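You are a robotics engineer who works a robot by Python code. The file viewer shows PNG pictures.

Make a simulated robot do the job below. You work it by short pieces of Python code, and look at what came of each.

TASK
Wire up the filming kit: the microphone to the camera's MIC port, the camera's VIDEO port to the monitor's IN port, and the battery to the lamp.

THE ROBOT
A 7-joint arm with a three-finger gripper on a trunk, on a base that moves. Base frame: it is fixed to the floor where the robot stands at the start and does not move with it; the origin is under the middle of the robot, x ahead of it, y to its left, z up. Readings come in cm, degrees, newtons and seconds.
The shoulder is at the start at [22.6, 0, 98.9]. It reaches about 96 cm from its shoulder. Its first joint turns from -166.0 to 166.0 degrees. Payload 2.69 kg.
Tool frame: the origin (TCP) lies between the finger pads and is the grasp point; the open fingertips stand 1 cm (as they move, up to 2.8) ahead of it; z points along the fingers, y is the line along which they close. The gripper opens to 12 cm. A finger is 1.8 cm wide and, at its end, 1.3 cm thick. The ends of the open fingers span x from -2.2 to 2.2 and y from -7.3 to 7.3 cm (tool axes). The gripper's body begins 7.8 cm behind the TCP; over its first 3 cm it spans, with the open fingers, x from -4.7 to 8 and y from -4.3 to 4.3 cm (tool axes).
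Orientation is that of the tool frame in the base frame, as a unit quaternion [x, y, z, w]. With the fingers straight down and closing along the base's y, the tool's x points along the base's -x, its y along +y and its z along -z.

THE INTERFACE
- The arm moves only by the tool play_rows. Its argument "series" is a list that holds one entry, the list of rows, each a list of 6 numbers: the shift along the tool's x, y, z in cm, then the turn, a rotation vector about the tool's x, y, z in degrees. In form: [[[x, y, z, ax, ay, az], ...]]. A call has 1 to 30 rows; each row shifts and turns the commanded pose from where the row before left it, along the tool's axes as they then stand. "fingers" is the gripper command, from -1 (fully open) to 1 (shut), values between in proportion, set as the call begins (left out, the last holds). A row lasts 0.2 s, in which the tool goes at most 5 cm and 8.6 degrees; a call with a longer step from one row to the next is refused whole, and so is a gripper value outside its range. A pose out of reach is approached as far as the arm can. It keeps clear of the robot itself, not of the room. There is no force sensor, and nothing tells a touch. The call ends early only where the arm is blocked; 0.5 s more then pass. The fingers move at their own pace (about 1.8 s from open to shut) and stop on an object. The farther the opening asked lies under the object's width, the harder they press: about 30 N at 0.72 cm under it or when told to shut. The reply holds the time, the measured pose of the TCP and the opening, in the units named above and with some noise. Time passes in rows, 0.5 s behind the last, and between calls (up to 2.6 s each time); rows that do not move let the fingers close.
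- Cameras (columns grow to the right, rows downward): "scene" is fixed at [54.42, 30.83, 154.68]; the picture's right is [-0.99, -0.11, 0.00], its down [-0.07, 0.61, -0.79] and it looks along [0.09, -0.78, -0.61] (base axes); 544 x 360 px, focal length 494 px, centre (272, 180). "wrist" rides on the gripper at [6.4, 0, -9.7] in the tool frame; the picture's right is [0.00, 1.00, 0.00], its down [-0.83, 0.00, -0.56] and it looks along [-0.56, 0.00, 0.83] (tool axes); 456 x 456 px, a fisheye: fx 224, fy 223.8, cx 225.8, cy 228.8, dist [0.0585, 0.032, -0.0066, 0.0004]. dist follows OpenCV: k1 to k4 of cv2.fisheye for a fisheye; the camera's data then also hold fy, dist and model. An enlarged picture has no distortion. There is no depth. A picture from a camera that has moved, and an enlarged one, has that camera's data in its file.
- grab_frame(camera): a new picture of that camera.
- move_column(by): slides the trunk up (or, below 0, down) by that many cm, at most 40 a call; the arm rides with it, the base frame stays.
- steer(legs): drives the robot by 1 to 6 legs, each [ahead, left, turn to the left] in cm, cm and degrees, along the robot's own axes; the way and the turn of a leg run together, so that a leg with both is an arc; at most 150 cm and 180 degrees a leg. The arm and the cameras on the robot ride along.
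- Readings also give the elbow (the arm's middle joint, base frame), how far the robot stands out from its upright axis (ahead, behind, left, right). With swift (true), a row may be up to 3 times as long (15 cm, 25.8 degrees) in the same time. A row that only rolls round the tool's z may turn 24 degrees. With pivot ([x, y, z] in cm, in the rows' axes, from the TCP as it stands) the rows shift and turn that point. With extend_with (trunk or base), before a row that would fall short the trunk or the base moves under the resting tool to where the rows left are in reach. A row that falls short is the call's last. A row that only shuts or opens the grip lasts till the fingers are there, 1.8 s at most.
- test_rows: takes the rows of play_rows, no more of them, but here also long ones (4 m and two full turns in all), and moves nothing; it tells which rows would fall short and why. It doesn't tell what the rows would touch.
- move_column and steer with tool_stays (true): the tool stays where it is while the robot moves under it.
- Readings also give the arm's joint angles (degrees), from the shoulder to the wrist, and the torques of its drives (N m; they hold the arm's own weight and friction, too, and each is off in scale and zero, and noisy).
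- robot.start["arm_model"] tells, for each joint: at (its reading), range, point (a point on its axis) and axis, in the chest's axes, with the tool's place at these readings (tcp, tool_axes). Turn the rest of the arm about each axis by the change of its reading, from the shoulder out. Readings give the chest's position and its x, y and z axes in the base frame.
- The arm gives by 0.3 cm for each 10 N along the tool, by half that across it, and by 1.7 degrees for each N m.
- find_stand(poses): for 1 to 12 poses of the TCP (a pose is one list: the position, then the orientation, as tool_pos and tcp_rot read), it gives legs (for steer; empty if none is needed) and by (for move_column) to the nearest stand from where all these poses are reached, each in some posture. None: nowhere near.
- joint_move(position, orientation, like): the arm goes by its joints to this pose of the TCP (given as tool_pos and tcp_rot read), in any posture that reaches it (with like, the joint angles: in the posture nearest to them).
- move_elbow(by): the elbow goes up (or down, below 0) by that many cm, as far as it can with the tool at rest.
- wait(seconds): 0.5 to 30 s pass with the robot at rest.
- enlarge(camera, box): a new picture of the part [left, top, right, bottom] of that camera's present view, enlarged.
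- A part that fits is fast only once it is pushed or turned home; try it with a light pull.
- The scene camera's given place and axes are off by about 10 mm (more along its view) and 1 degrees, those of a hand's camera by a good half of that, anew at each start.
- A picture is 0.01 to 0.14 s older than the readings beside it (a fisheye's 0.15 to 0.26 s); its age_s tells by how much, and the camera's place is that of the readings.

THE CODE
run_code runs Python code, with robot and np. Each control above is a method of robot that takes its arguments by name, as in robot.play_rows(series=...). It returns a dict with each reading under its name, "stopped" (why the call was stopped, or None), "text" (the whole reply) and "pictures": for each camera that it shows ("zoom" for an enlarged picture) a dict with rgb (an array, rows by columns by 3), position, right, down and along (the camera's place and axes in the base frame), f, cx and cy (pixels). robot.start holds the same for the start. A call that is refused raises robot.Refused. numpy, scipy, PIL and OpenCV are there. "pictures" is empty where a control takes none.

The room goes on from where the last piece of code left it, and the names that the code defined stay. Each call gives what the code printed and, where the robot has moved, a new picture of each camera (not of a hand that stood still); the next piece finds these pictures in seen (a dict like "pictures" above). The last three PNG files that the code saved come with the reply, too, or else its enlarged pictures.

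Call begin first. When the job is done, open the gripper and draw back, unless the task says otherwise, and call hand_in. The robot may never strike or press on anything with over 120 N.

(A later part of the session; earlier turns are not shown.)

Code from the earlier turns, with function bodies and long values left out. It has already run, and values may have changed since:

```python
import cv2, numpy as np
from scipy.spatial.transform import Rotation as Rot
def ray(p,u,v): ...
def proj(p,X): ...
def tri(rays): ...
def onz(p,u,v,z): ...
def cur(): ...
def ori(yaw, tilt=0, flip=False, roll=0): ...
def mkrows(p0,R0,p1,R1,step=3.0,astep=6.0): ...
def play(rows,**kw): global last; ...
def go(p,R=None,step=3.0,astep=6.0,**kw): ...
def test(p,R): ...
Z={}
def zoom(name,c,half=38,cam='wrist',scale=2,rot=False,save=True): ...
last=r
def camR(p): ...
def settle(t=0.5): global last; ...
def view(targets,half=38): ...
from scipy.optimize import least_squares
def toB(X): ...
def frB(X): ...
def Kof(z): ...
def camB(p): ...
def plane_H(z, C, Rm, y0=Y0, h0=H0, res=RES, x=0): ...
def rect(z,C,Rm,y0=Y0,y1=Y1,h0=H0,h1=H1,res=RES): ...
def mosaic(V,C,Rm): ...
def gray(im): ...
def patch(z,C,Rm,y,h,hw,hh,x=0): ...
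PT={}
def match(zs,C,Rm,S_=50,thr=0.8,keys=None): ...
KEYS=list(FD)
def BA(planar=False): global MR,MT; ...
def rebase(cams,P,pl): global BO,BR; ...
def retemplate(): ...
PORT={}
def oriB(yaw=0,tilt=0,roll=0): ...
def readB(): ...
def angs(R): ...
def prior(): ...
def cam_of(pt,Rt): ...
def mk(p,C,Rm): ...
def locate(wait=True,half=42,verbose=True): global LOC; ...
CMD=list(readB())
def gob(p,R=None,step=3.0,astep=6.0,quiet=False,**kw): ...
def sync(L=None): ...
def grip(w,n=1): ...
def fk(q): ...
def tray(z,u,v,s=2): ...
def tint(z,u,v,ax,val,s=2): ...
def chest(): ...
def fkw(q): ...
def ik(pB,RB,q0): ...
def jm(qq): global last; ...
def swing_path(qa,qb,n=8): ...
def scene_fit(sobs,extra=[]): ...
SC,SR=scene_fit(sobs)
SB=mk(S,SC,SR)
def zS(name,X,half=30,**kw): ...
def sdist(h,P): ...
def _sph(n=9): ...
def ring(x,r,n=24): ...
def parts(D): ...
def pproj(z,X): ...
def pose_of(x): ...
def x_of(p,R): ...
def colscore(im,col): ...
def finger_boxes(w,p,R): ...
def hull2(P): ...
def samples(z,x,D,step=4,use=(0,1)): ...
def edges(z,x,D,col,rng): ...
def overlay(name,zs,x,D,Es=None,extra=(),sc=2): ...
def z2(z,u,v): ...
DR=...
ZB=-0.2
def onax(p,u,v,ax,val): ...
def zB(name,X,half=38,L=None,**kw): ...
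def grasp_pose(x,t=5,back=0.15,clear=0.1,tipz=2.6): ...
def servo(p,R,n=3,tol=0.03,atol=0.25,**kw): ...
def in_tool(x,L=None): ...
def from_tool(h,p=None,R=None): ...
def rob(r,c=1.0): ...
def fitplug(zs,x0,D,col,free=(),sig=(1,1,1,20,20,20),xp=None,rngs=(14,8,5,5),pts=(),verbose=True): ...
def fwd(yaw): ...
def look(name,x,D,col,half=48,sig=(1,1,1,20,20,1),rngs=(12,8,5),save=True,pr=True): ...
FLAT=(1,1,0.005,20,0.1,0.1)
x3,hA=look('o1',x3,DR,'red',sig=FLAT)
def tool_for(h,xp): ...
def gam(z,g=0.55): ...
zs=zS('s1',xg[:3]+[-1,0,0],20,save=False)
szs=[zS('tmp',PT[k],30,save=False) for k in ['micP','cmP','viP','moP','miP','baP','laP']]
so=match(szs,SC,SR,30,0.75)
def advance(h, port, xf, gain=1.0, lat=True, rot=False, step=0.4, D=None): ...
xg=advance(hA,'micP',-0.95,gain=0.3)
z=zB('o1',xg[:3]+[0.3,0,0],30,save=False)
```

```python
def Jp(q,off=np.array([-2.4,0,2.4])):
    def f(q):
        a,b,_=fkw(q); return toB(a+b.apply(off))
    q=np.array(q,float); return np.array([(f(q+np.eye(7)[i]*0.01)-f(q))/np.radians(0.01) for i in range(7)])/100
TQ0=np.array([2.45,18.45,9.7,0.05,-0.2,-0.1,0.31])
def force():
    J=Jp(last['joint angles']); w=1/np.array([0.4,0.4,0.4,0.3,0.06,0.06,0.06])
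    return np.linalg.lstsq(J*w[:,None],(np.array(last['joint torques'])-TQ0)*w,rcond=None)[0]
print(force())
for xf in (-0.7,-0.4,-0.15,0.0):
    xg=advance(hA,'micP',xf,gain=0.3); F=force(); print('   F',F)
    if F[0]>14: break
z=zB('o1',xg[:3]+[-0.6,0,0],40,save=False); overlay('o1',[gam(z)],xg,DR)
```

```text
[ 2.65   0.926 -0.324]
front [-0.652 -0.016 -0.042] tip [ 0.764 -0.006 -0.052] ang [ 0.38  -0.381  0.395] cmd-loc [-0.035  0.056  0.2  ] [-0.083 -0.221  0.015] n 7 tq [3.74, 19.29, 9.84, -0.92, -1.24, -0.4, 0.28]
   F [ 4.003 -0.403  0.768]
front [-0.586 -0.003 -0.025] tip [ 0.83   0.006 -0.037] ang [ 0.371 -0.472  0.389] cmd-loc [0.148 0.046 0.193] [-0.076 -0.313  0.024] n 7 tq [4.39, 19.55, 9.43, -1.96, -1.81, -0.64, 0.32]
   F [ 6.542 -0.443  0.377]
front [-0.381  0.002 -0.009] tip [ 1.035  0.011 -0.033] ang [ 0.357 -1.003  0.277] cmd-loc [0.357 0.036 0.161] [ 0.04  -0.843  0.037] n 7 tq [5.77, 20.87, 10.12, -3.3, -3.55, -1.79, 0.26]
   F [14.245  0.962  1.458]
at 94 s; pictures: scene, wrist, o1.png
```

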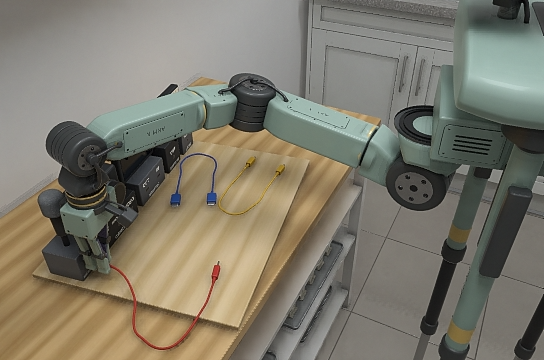

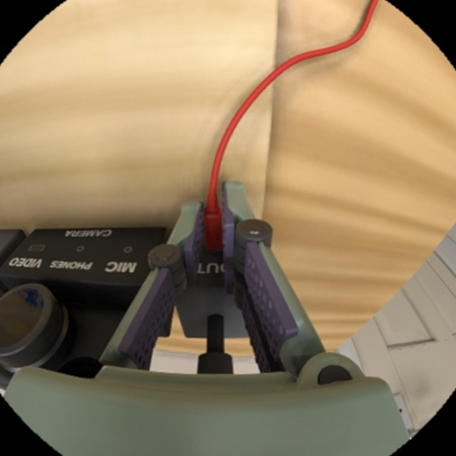

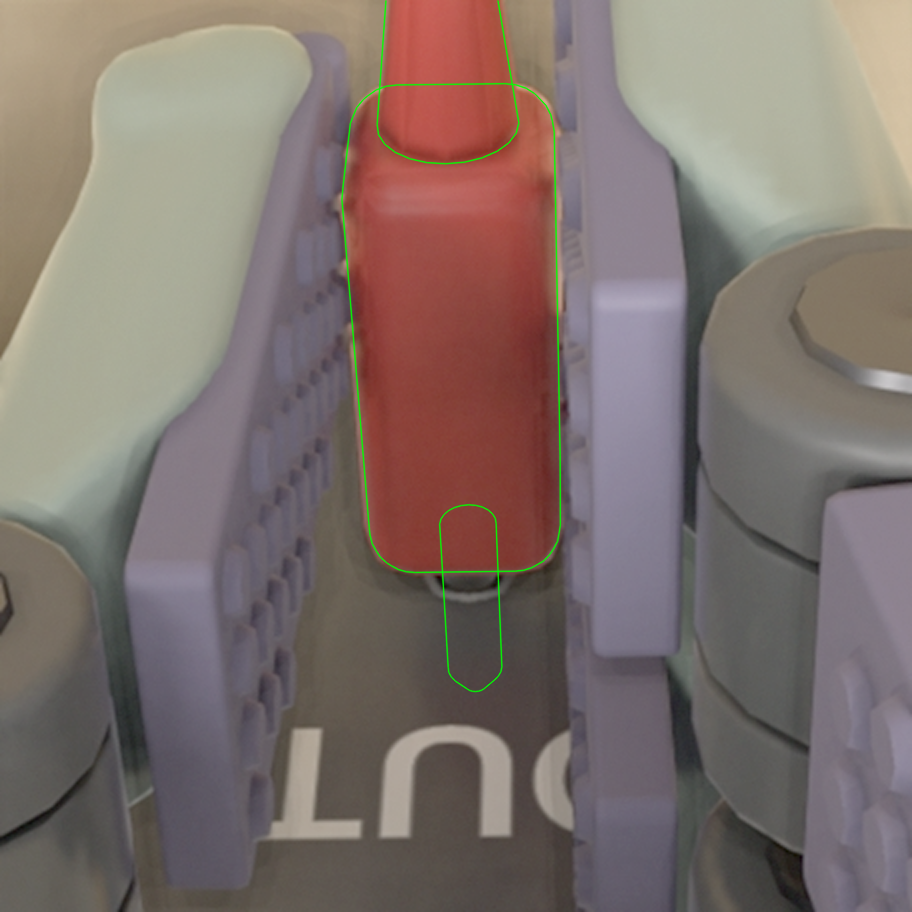

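```python
F=force(); print(Jp(last['joint angles'])@F, np.array(last['joint torques'])-TQ0)
def turn_about(P,rv,dp=(0,0,0)):
    dR=Rot.from_rotvec(np.radians(rv)); off=P-LOC['p']
    gob(CMD[0]+off-dR.apply(off)+np.array(dp),dR*CMD[1],quiet=True,step=0.4)
def report(h,port):
    locate(verbose=False); xg=from_tool(h); F=force()
    print('front',xg[:3]-PORT[port],'ang',xg[3:],'cmd-loc',CMD[0]-LOC['p'],'F',F,'n',len(LOC['obs']),'w',last['width']); return xg,F
turn_about(xg[:3],[0,-0.9,0],[0.05,0,0]); xg,F=report(hA,'micP')
for i in range(3):
    if xg[0]>-0.05 or F[0]>24: break
    gob(CMD[0]+[0.12,0,0],quiet=True); xg,F=report(hA,'micP')
z=zB('o1',xg[:3]+[-0.6,0,0],40,save=False); overlay('o1',[gam(z)],xg,DR)
zS('s1',xg[:3]+[0,0,8],45)
```

```text
[ 3.434  2.451  0.364 -4.143 -3.302 -1.701 -0.022] [ 3.32  2.42  0.42 -3.35 -3.35 -1.69 -0.05]
front [-0.211 -0.011 -0.041] ang [ 0.489 -0.164  0.206] cmd-loc [0.236 0.052 0.191] F [10.567 -0.325  1.192] n 7 w 1.2
front [-0.082 -0.002 -0.028] ang [ 0.353 -0.039  0.134] cmd-loc [0.231 0.034 0.183] F [10.391  1.222  2.161] n 7 w 1.2
front [ 0.009 -0.004 -0.035] ang [ 0.369 -0.068  0.108] cmd-loc [0.259 0.036 0.189] F [12.215  2.     0.186] n 7 w 1.2
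at 97 s; pictures: scene, wrist, o1.png, s1.png
```

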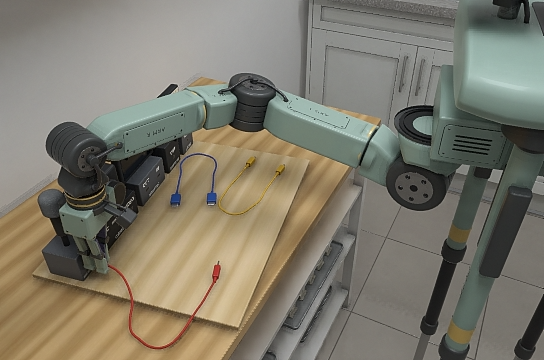

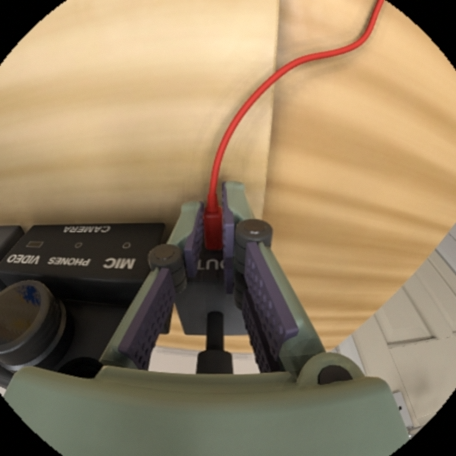

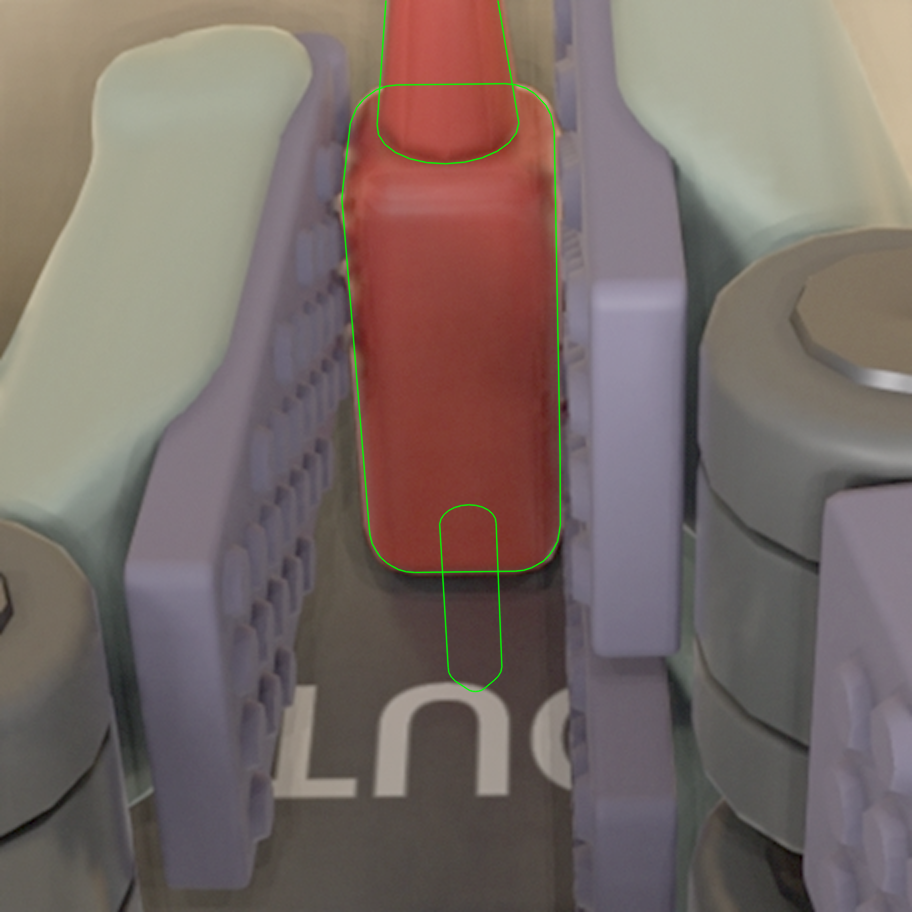

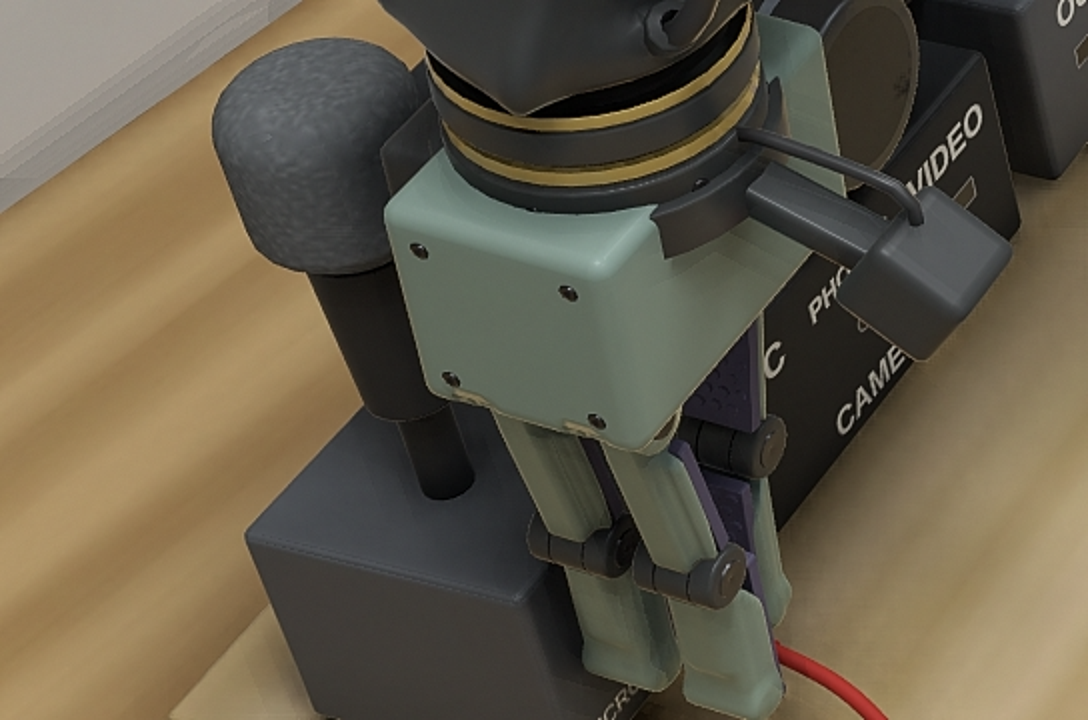

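```python
for i in range(2):
    gob(CMD[0]+[0.1,0,0],quiet=True); xg,F=report(hA,'micP')
    if F[0]>19: break
# relax, then a light pull
d=CMD[0][0]-LOC['p'][0]
turn_about(xg[:3],[0,0.9,0],[-d-0.02,0,0]); xg,F=report(hA,'micP')
gob(CMD[0]+[-0.1,0,0],quiet=True); xg,F=report(hA,'micP')
```

```text
front [ 0.013 -0.004 -0.035] ang [ 0.362 -0.198  0.058] cmd-loc [0.35  0.033 0.183] F [14.797  2.942 -0.299] n 7 w 1.2
front [ 0.013 -0.    -0.032] ang [ 0.325 -0.352 -0.05 ] cmd-loc [0.444 0.024 0.173] F [17.467  4.079 -0.126] n 6 w 1.2
front [ 0.016 -0.004 -0.036] ang [ 0.278 -0.323 -0.025] cmd-loc [0.015 0.026 0.219] F [7.612 2.396 0.67 ] n 7 w 1.2
front [ 0.019 -0.003 -0.035] ang [ 0.219 -0.383 -0.021] cmd-loc [-0.091  0.023  0.215] F [4.181 0.875 0.558] n 6 w 1.2
at 101 s; pictures: scene, wrist, 485_zoom.png, 486_zoom.png, 487_zoom.png
```

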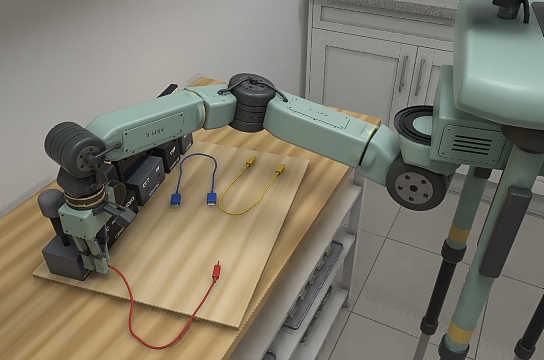

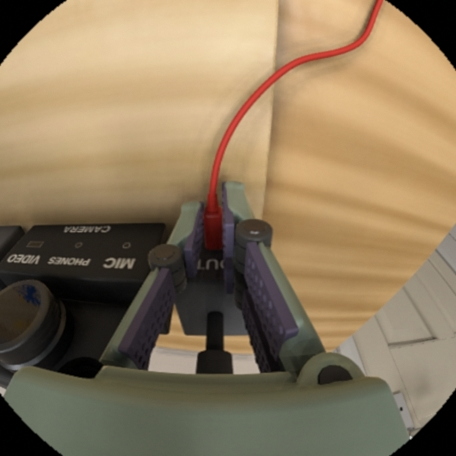

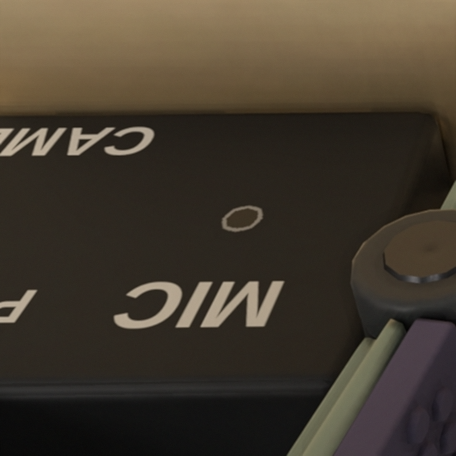

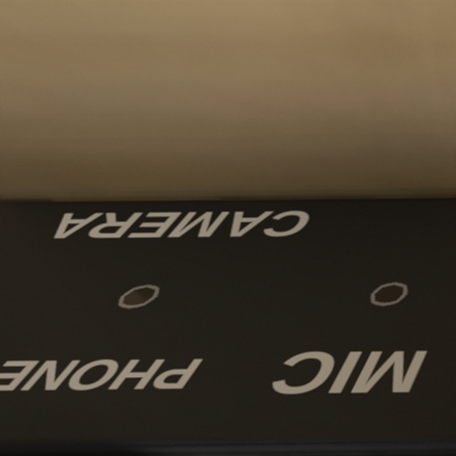

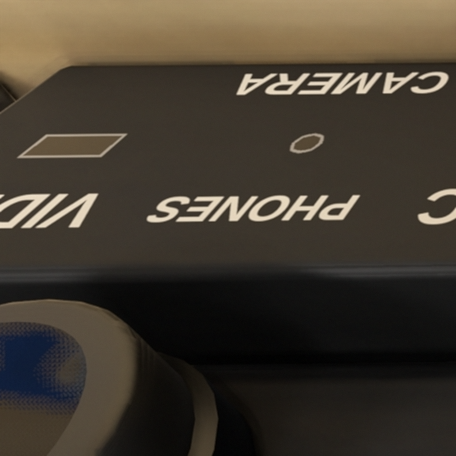

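```python
n=0
for i in range(3):
    gob(CMD[0]+[-0.1,0,0],quiet=True); n+=1; xg,F=report(hA,'micP')
    if F[0]<-2.5 or xg[0]<-0.04: break
gob(CMD[0]+[0.1*n+0.1,0,0],quiet=True); xg,F=report(hA,'micP')
grip(2.4)
gob(CMD[0]+[-0.5,0,0.3],step=0.5,quiet=True)
gob(CMD[0]+[-1.5,0,4],step=1.0); locate()
x,h=look('o1',np.r_[PORT['micP'],0,0,0],DR,'red',sig=(1,1,1,20,20,20))
```

```text
front [ 0.014 -0.003 -0.032] ang [ 0.316 -0.173  0.135] cmd-loc [-0.178  0.033  0.222] F [-2.482 -1.379  0.684] n 7 w 1.2
front [ 0.013  0.001 -0.03 ] ang [ 0.184 -0.006  0.072] cmd-loc [-0.27   0.021  0.227] F [-6.314 -1.213  2.231] n 6 w 1.2
front [ 0.012 -0.012 -0.034] ang [ 0.443 -0.33   0.128] cmd-loc [0.018 0.048 0.216] F [ 0.352 -2.817  1.811] n 7 w 1.2
grip 2.4 -> 2.44
at [-4.558 25.698  9.453] err [ 0.033  0.096 -0.085] rot err [-0.275  0.139 -0.095] w 2.44 q [13.0, 104.7, -81.2, 79.0, -81.1, 99.0, -111.8]
LOC [-4.532 25.64   9.385] [0.512 4.589 0.509] n 9 rms 0.81 corr [ 0.014  0.009 -0.046] sd [0.012 0.006 0.012] cmd diff [ 0.059  0.038 -0.152] [-0.183  0.117  0.021]
plug [-0.102 25.601  2.904  0.202 -1.577  2.131] sd [0.07  0.005 0.074 0.124 1.285 0.887] n [117] med 0.41 {}
  in hand [ 3.897 -0.137 -6.814 -0.325 -6.163  1.596]
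at 107 s; pictures: scene, wrist, o1.png
```

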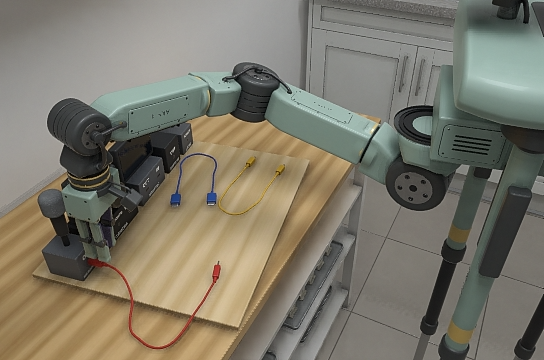

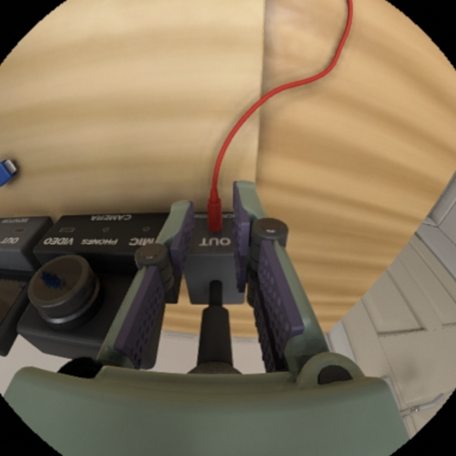

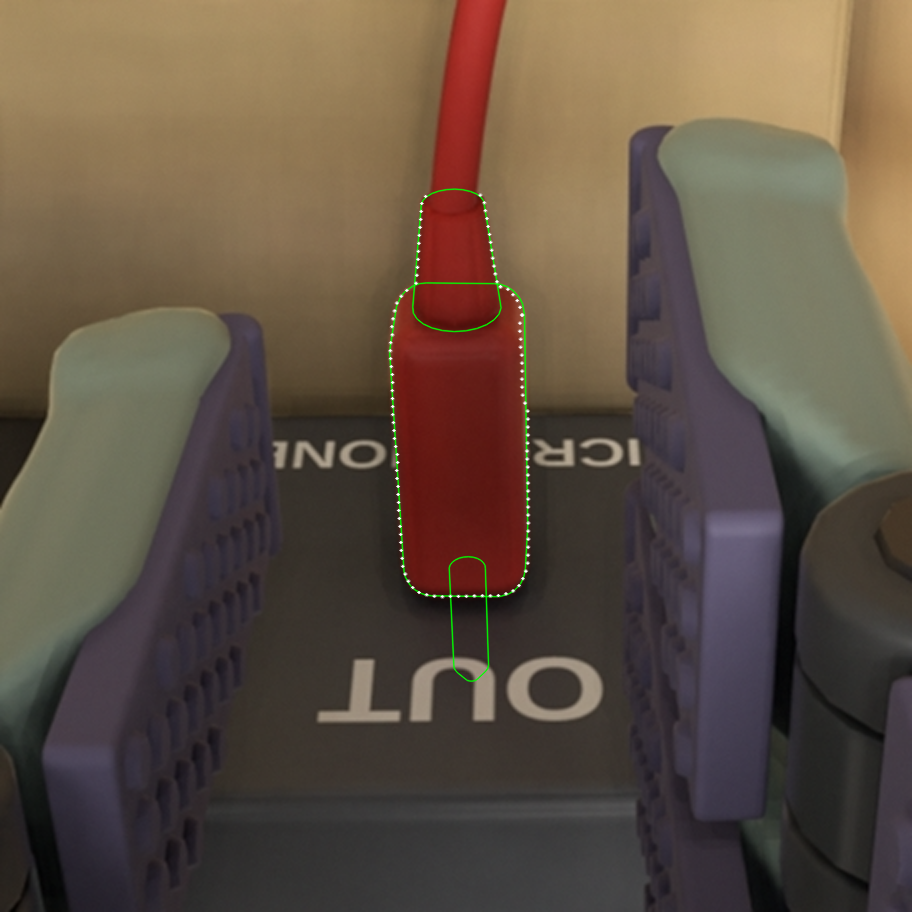

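```python
rB=onz(SB,216.5,271,0.39); print(rB)
gob((-12,22,10),oriB(0,4),step=2); 
gob(rB*[1,1,0]+[1,-0.3,8],oriB(-15,0),step=2); grip(5); locate()
za=zB('a1',rB,45)
zs=zS('s1',rB,20)
```

```text
[-22.843  19.113   0.39 ]
at [-11.922  21.988  10.013] err [ 0.078 -0.012  0.013] rot err [-0.043 -0.378 -0.079] w 2.44 q [22.6, 105.0, -76.0, 98.1, -77.3, 100.4, -100.8]
at [-21.879  18.74    8.013] err [-0.036 -0.073  0.013] rot err [-0.348 -0.102 -0.185] w 2.44 q [30.5, 104.5, -73.4, 116.5, -69.5, 98.1, -74.5]
grip 5 -> 5.04
LOC [-21.832  18.822   7.949] [-15.031   0.114  -0.258] n 14 rms 0.31 corr [-0.003  0.034 -0.046] sd [0.016 0.009 0.028] cmd diff [ 0.011  0.009 -0.051] [-0.279 -0.043 -0.031]
at 111 s; pictures: scene, wrist, a1.png, s1.png
```

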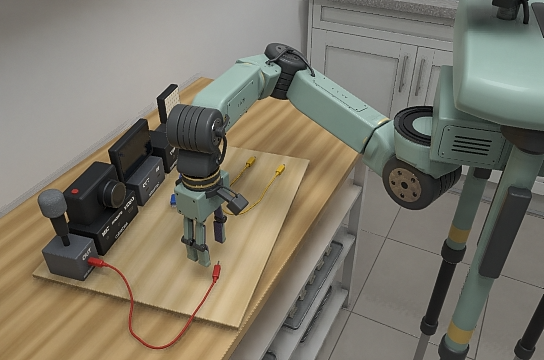

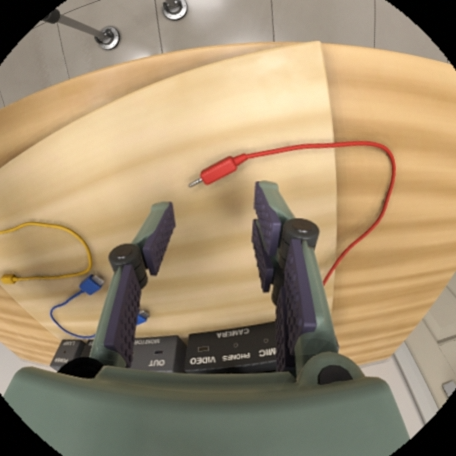

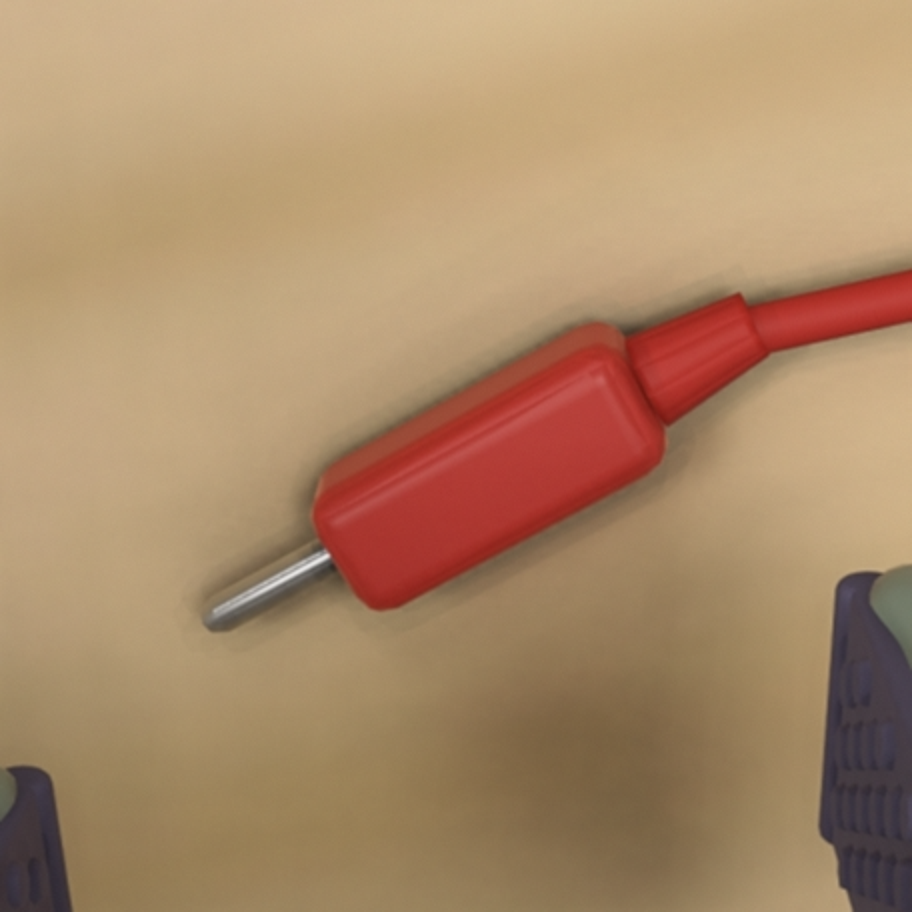

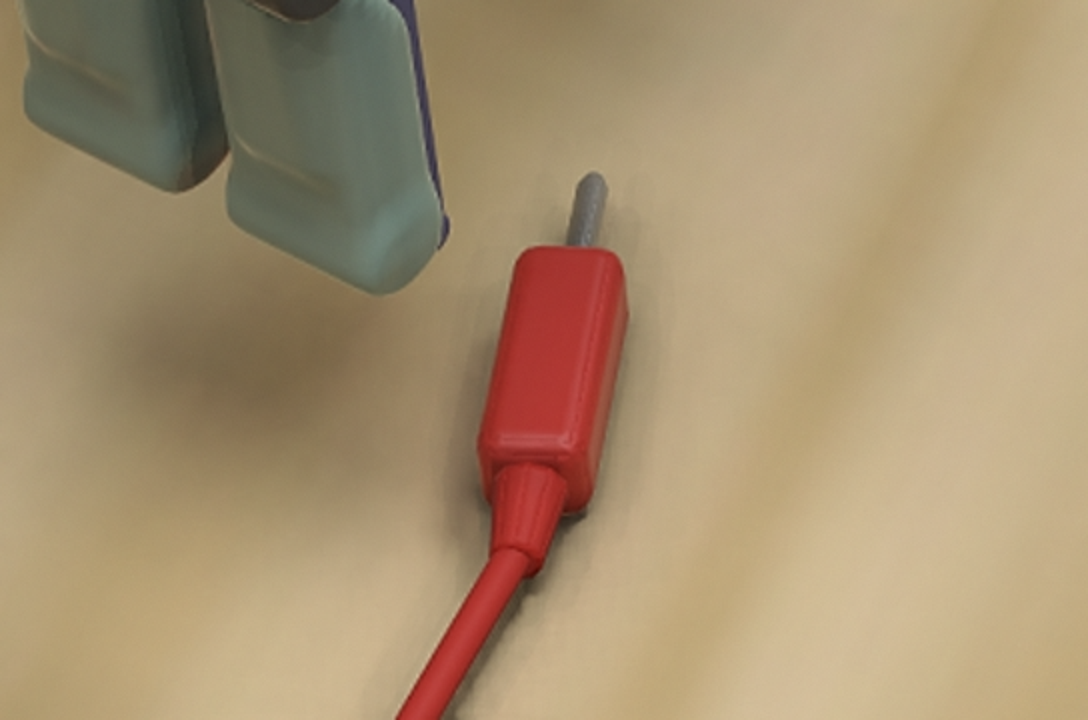

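```python
def init_from(z,tipuv,bootuv,D,zc):
    a=onz(z,*((np.array(tipuv)+0.5)/2-0.5),zc); b=onz(z,*((np.array(bootuv)+0.5)/2-0.5),zc)
    d=(a-b)/np.linalg.norm(a-b); return np.r_[b+d*(D['L']+D['Lb']),np.degrees(np.arctan2(d[1],d[0])),0,0]
xB=init_from(za,(205,624),(756,322),DR,0.39); print(xB)
xB2,_=fitplug([za,zs],xB,DR,'red'); xB,_=fitplug([za],xB,DR,'red',sig=FLAT)
def grasp_pose(x,t=5,hx=2.42,clear=0.03,tipz=2.70):
    tr=np.radians(t); pz=ZB+clear+2.2*np.sin(tr)+tipz*np.cos(tr)
    dzz=x[2]-pz  # plug centre below the TCP
    fx=(hx-dzz*np.sin(tr))/np.cos(tr)
    return np.array([x[0],x[1],pz])-fx*fwd(x[3]),oriB(x[3],t)
def approach(x,D,col,t=5,hx=2.42,pre=0.7,tipz=2.70):
    gp,gR=grasp_pose(x,t,hx,tipz=tipz)
    gob(gp+[0,0,4.5],gR,step=2,quiet=True); grip(D['W']+pre)
    gob(gp+[0,0,1.8],gR,step=1,quiet=True); locate(verbose=False)
    x,h=look('o1',x,D,col,sig=FLAT,save=False)
    gp,gR=grasp_pose(x,t,hx,tipz=tipz)
    servo(gp+[0,0,1.5],gR,n=2)
    x,h=look('o1',x,D,col,sig=FLAT,save=False)
    gp,gR=grasp_pose(x,t,hx,tipz=tipz)
    if abs(h[1])>0.2: raise RuntimeError('off centre')
    gob(CMD[0]+gp+[0,0,0.35]-LOC['p'],step=0.5,quiet=True); locate(verbose=False)
    x,h=look('o1',x,D,col,sig=FLAT,save=False)
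    gp,gR=grasp_pose(x,t,hx,tipz=tipz)
    gob(CMD[0]+gp-LOC['p'],step=0.5,quiet=True); locate(); print('want',gp)
    return look('o1',x,D,col,sig=FLAT)
xB,h=approach(xB,DR,'red')
```

```text
[-22.584  17.916   0.39  -76.515   0.      0.   ]
plug [-22.594  17.891   0.369 -76.751  -0.306  -2.478] sd [0.005 0.005 0.013 0.136 0.457 0.452] n [142, 83] med 0.25 {}
plug [-22.603  17.893   0.393 -76.864  -0.031  -0.082] sd [0.005 0.004 0.005 0.11  0.099 0.099] n [142] med 0.54 {}
grip 1.8539999999999999 -> 1.85
plug [-22.656  17.877   0.393 -76.872  -0.007  -0.129] sd [0.004 0.006 0.005 0.081 0.099 0.098] n [139] med 0.33 {}
  in hand [ 2.38  -0.071 -4.209  0.32  -5.347  0.013]
servo [-23.334  20.336   4.161] [-76.762   5.071   0.258] err [-0.081 -0.104 -0.05 ] [-0.01  -0.268  0.11 ] n 5 cmd-loc [-0.088 -0.064  0.148]
plug [-22.615  17.905   0.394 -76.875  -0.014  -0.114] sd [0.004 0.006 0.005 0.078 0.099 0.099] n [141] med 0.24 {}
  in hand [ 2.188  0.126 -3.977 -0.114 -5.085 -0.382]
plug [-22.625  17.906   0.394 -76.832  -0.03   -0.086] sd [0.003 0.006 0.005 0.067 0.098 0.097] n [149] med 0.27 {}
  in hand [ 2.353  0.004 -2.829 -0.094 -5.136 -0.33 ]
LOC [-23.261  20.528   2.723] [-76.773   5.068   0.237] n 3 rms 0.19 corr [ 0.001  0.02  -0.014] sd [0.045 0.026 0.038] cmd diff [ 0.029  0.083 -0.195] [-0.238 -0.012 -0.123]
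want [-23.225  20.468   2.711]
plug [-22.62   17.907   0.396 -76.843  -0.06   -0.001] sd [0.003 0.006 0.005 0.07  0.098 0.098] n [148] med 0.36 {}
  in hand [ 2.483  0.014 -2.556 -0.071 -5.128 -0.245]
at 121 s; pictures: scene, wrist, o1.png
```

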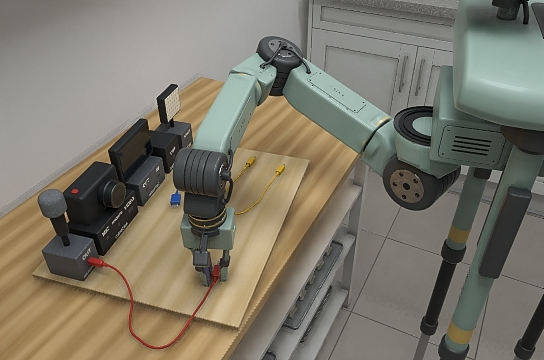

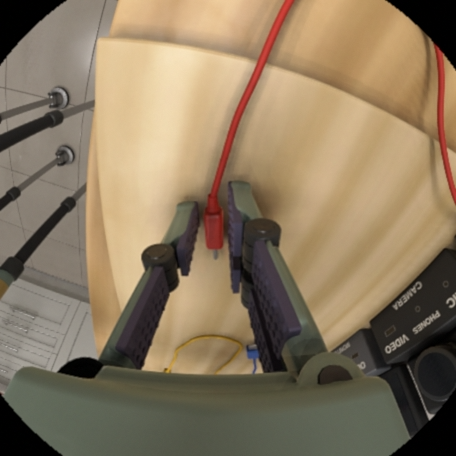

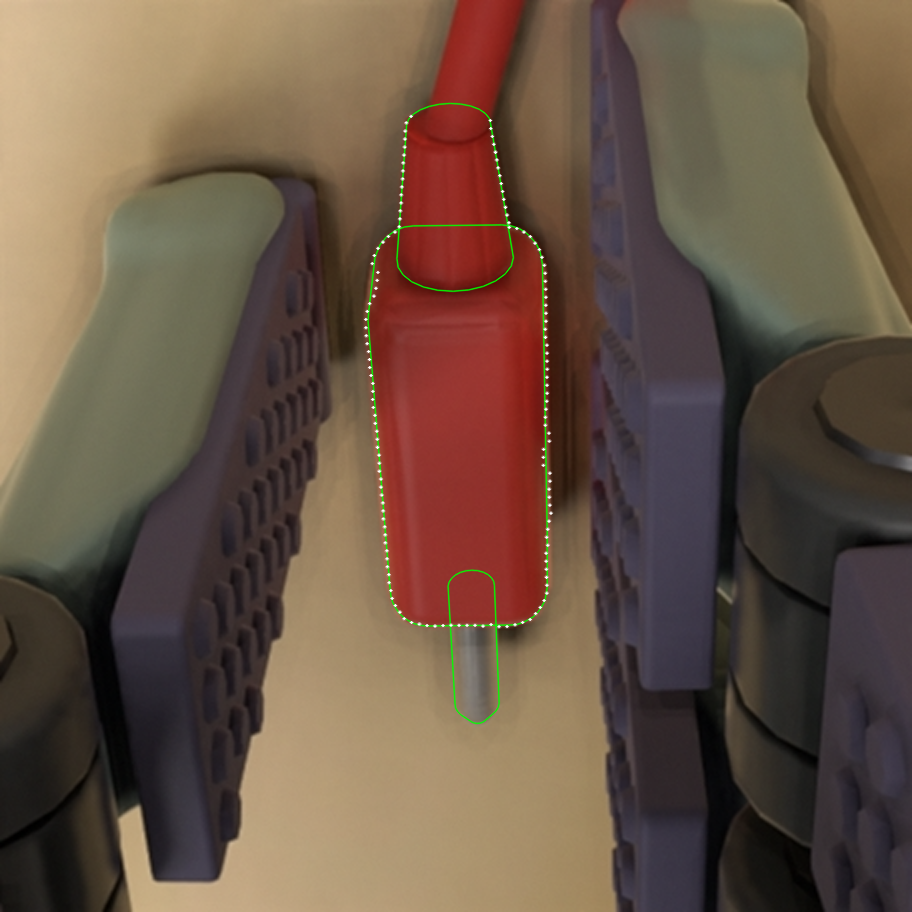

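```python
def locate(wait=True,half=42,verbose=True):
    global LOC
    if wait: settle()
    pw,pt,Rt=prior(); C,Rm=cam_of(pt,Rt); q=mk(pw,C,Rm)
    zs=[];cs=[]
    cand=sorted([(np.hypot(*(proj(q,PT[k])-228)),k) for k in KEYS])
    for d,k in cand:
        c=proj(q,PT[k]); hf=half if d<175 else 30
        if d>225 or c[1]>385 or c.max()>440 or c.min()<15 or any(np.abs(c-c0).max()<h0-14 for c0,h0 in cs): continue
        if len(zs)>=12: break
        c=np.clip(c,hf+1,455-hf)
        try: zs.append(zoom('tmp',c,hf,save=False)); cs.append((c,hf))
        except robot.Refused as e: pass
    obs=match(zs,C,Rm,25,0.8)
    def solve(obs):
        Pk=np.array([PT[k] for k in obs]).reshape(-1,3); D=np.array(list(obs.values())).reshape(-1,3)
        def res(x):
            C,Rm=cam_of(pt+x[:3],Rot.from_rotvec(x[3:])*Rt)
            d=(Pk-C)@Rm; d/=np.linalg.norm(d,axis=1)[:,None]
            return np.concatenate([(d-D)[:,:2].ravel()/0.00015,x[:3]/0.06,x[3:]/0.002])
        s=least_squares(res,np.zeros(6),loss='soft_l1',f_scale=2,x_scale='jac'); return s
    s=solve(obs)
    C,Rm=cam_of(pt+s.x[:3],Rot.from_rotvec(s.x[3:])*Rt)
    obs=match(zs,C,Rm,8,0.88); s=solve(obs)
    p=pt+s.x[:3]; R=Rot.from_rotvec(s.x[3:])*Rt; C,Rm=cam_of(p,R)
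    sd=np.sqrt(np.diag(np.linalg.inv(s.jac.T@s.jac)))
    LOC=dict(p=p,R=R,C=C,Rm=Rm,full=mk(pw,C,Rm),obs=obs,w=last['width'])
    if verbose: print('LOC',p,angs(R),'n',len(obs),'rms',round(float(s.fun[:-6].std()),2) if obs else None,'corr',s.x[:3],'sd',sd[:3],'cmd diff',p-CMD[0],np.degrees((R*CMD[1].inv()).as_rotvec()))
    return LOC
gob(CMD[0]+[0,0,-0.1]+0.04*fwd(xB[3]),quiet=True); locate()
xB,h=look('o1',xB,DR,'red',sig=FLAT,save=False)
grip(0.45); locate()
x,h=look('o1',xB,DR,'red',save=False)
xB,hB=look('o1',xB,DR,'red',sig=FLAT)
```

```text
LOC [-23.235  20.422   2.718] [-76.752   5.048   0.267] n 9 rms 0.5 corr [ 0.032 -0.027  0.019] sd [0.024 0.014 0.034] cmd diff [ 0.046  0.017 -0.1  ] [-0.212 -0.036 -0.101]
plug [-22.623  17.904   0.397 -76.843  -0.088   0.061] sd [0.003 0.006 0.005 0.067 0.098 0.097] n [149] med 0.3 {}
  in hand [ 2.377  0.008 -2.54  -0.092 -5.136 -0.213]
grip 0.45 -> 1.24
LOC [-23.224  20.412   2.641] [-76.734   5.089   0.288] n 9 rms 0.52 corr [0.048 0.06  0.01 ] sd [0.025 0.014 0.034] cmd diff [ 0.057  0.006 -0.177] [-0.247 -0.066 -0.084]
plug [-22.622  17.963   0.453 -76.707  -0.591   0.485] sd [0.008 0.038 0.032 0.09  0.876 0.548] n [149] med 0.37 {}
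  in hand [ 2.318  0.013 -2.404  0.024 -5.68   0.199]
plug [-22.614  17.909   0.399 -76.697  -0.09    0.109] sd [0.003 0.006 0.005 0.067 0.098 0.097] n [147] med 0.34 {}
  in hand [ 2.367  0.008 -2.462  0.037 -5.179 -0.175]
at 123 s; pictures: scene, wrist, o1.png
```

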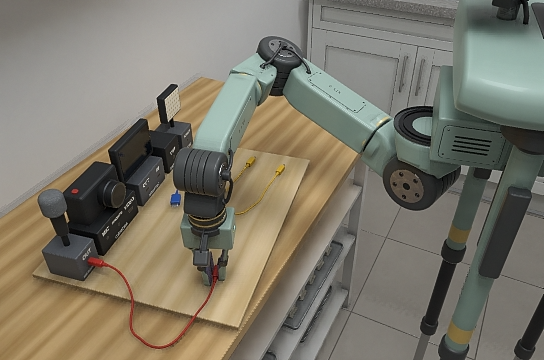

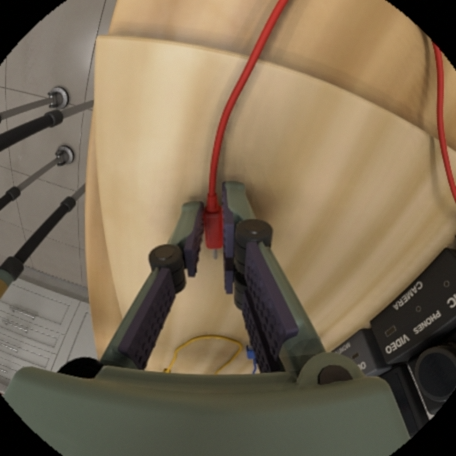

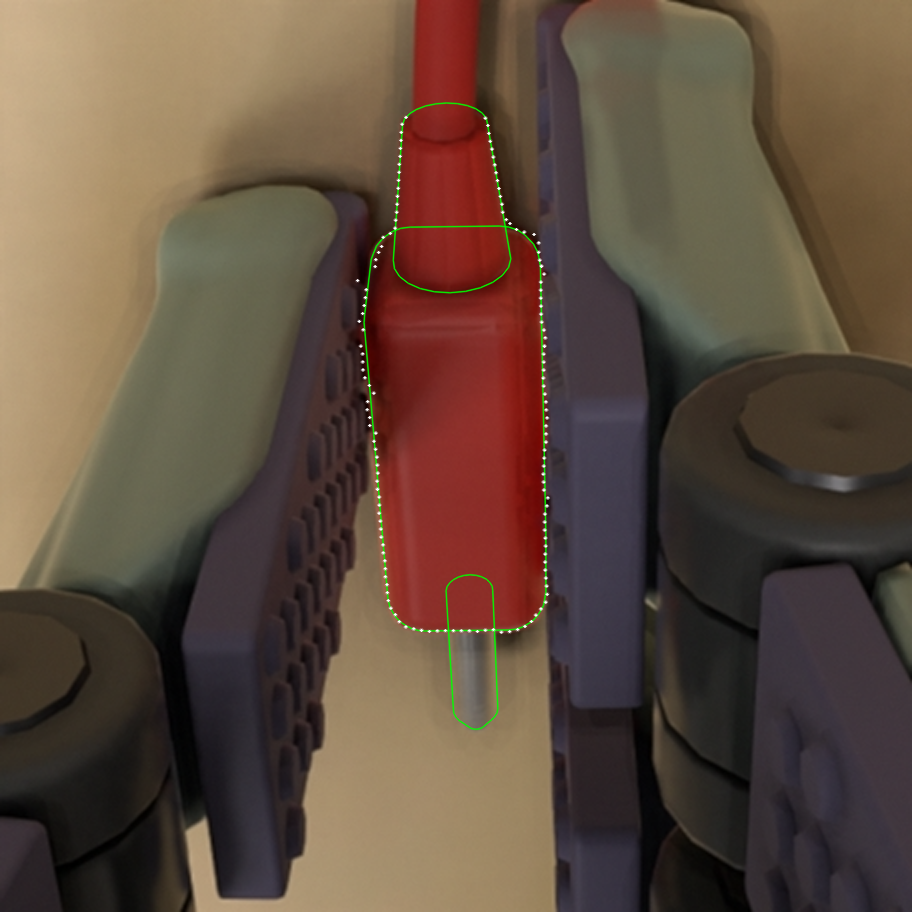

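```python
hB=hB+[-0.015,-0.01,0.022,0,0,0]
def carry(h,port,D,col,lift=4,back=6):
    gob(CMD[0]+[0,0,lift],step=1.0,quiet=True)
    tp,tR=tool_for(h,np.r_[PORT[port]+[-back,0,0],0,0,0])
    gob(tp+[-2,0,1],tR,step=1.5,astep=5)
    tp,tR=tool_for(h,np.r_[PORT[port]+[-D['Lp']-1.4,0,0],0,0,0])
    gob(tp,tR,step=1.5); locate()
    xg=from_tool(h)
    x,h2=look('o1',xg,D,col,sig=(1,1,0.005,20,0.1,1),save=False); print('  was    ',h)
    overlay('o1',[gam(Z['o1'])],xg,D)
    zs=zS('s1',xg[:3]+[-1,0,0],20,save=False); overlay('s1',[gam(zs)],xg,D)
    return h2
h2=carry(hB,'cmP',DR,'red')
```

```text
at [-10.611  19.287   5.873] err [-0.049  0.098 -0.14 ] rot err [-0.6   -0.045 -0.071] w 1.21 q [26.6, 101.8, -78.9, 101.4, -81.3, 97.5, -102.8]
at [-5.252 19.263  4.873] err [ 0.127  0.075 -0.14 ] rot err [-0.595 -0.044 -0.185] w 1.21 q [23.7, 100.8, -81.6, 91.4, -83.9, 96.5, -110.3]
LOC [-5.335 19.191  4.794] [-0.183  5.353 -0.305] n 9 rms 0.78 corr [ 0.042  0.03  -0.051] sd [0.004 0.003 0.008] cmd diff [ 0.044  0.003 -0.218] [-0.484 -0.173 -0.146]
plug [-2.749 19.177  2.583 -0.341  0.159 -0.342] sd [0.006 0.003 0.005 0.069 0.099 0.368] n [149] med 0.38 {}
  in hand [ 2.368  0.006 -2.443 -0.16  -5.194 -0.052]
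  was     [ 2.352 -0.002 -2.44   0.037 -5.179 -0.175]
at 129 s; pictures: scene, wrist, o1.png, s1.png
```

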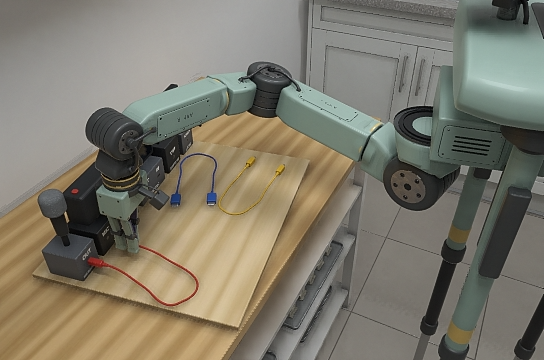

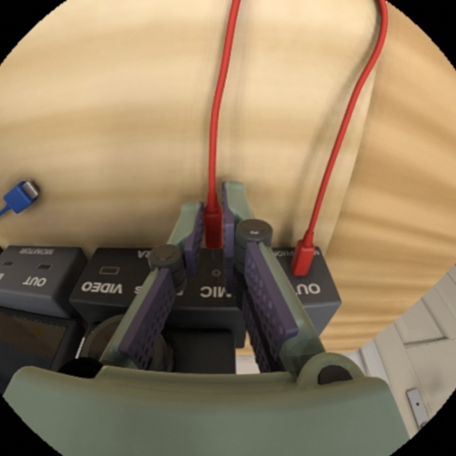

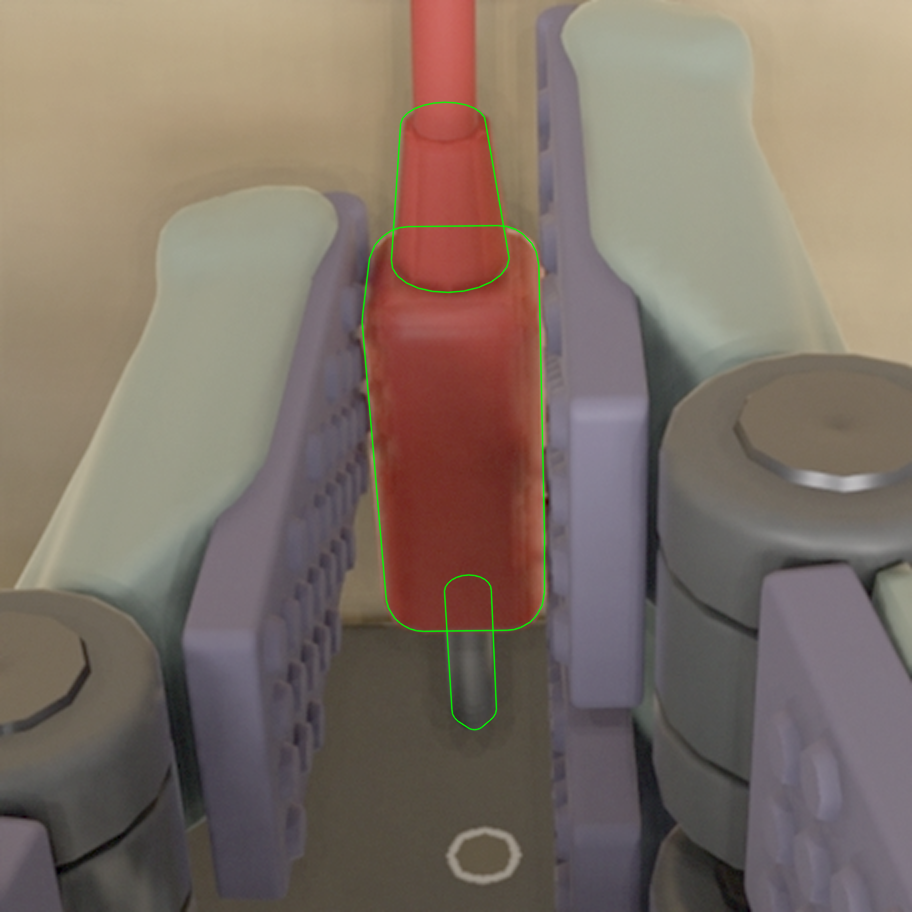

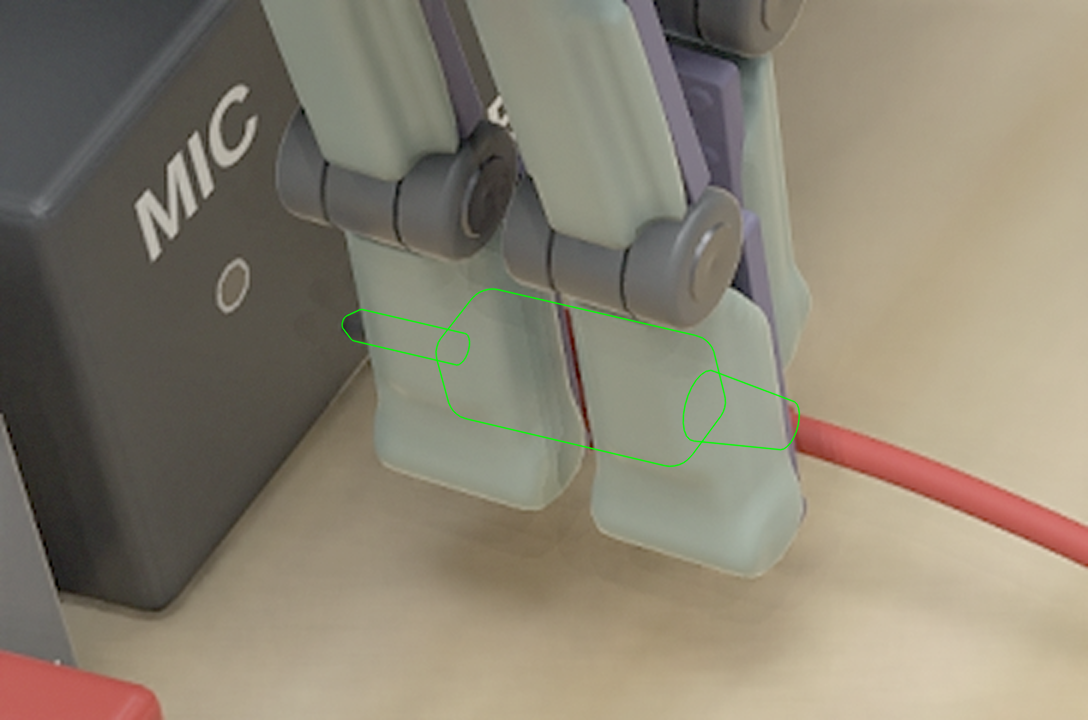

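```python
def start_in(h,port,D):
    global TQ0
    Lp=D['Lp']; tq=[]
    advance(h,port,-Lp-1.0,rot=True,D=D)
    for d,g in ((0.7,0.8),(0.45,0.7),(0.2,0.6)):
        xg=advance(h,port,-Lp-d,gain=g,D=D); tq.append(last['joint torques'])
    TQ0=np.mean(tq,0)
    p,Rp=pose_of(xg); e=(p+Rp.apply([Lp,0,0])-PORT[port])[1:]
    if np.abs(e).max()>0.1: print('not lined up',e); return xg
    for d,g in ((-0.1,0.5),(-0.35,0.3)):
        xg=advance(h,port,-Lp-d,gain=g,D=D); F=force(); print('   F',F)
        if F[0]>6: break
    return xg
xg=start_in(hB,'cmP',DR)
z=zB('o1',xg[:3]+[0.3,0,0],30,save=False); overlay('o1',[gam(z)],xg,DR)
```

```text
front [-2.402 -0.013  0.036] tip [-0.986 -0.017  0.035] ang [-0.165 -0.048 -0.006] cmd-loc [-0.06   0.003  0.18 ] [0.49  0.124 0.311] n 8 tq [2.45, 17.53, 10.06, -0.25, -0.24, -0.09, 0.3]
front [-2.083 -0.02   0.02 ] tip [-0.667 -0.025  0.02 ] ang [-0.186  0.036 -0.011] cmd-loc [-0.09   0.023  0.172] [0.495 0.208 0.332] n 8 tq [2.53, 17.17, 9.98, -0.43, -0.27, -0.12, 0.31]
front [-1.896  0.041  0.021] tip [-0.48   0.038  0.019] ang [-0.137 -0.049 -0.012] cmd-loc [-0.064 -0.019  0.153] [0.496 0.123 0.283] n 9 tq [2.39, 16.8, 9.89, -0.16, -0.18, -0.1, 0.32]
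front [-1.671 -0.001  0.012] tip [-0.255 -0.005  0.013] ang [-0.166  0.013 -0.021] cmd-loc [-0.006 -0.001  0.152] [0.505 0.185 0.312] n 8 tq [2.72, 17.34, 10.09, 0.0, -0.2, -0.09, 0.32]
front [-1.332 -0.086  0.005] tip [ 0.084 -0.089  0.006] ang [-0.131  0.005 -0.001] cmd-loc [0.009 0.089 0.153] [0.485 0.177 0.277] n 9 tq [2.93, 17.7, 10.12, 0.0, -0.35, 0.03, 0.32]
   F [ 0.029 -0.649  0.999]
front [-1.071  0.018  0.036] tip [0.345 0.017 0.034] ang [-0.034 -0.082  0.038] cmd-loc [0.011 0.017 0.116] [0.446 0.09  0.18 ] n 8 tq [3.5, 17.8, 9.22, -0.92, -1.04, -0.09, 0.33]
   F [ 2.896 -1.246 -0.194]
at 136 s; pictures: scene, wrist, o1.png
```

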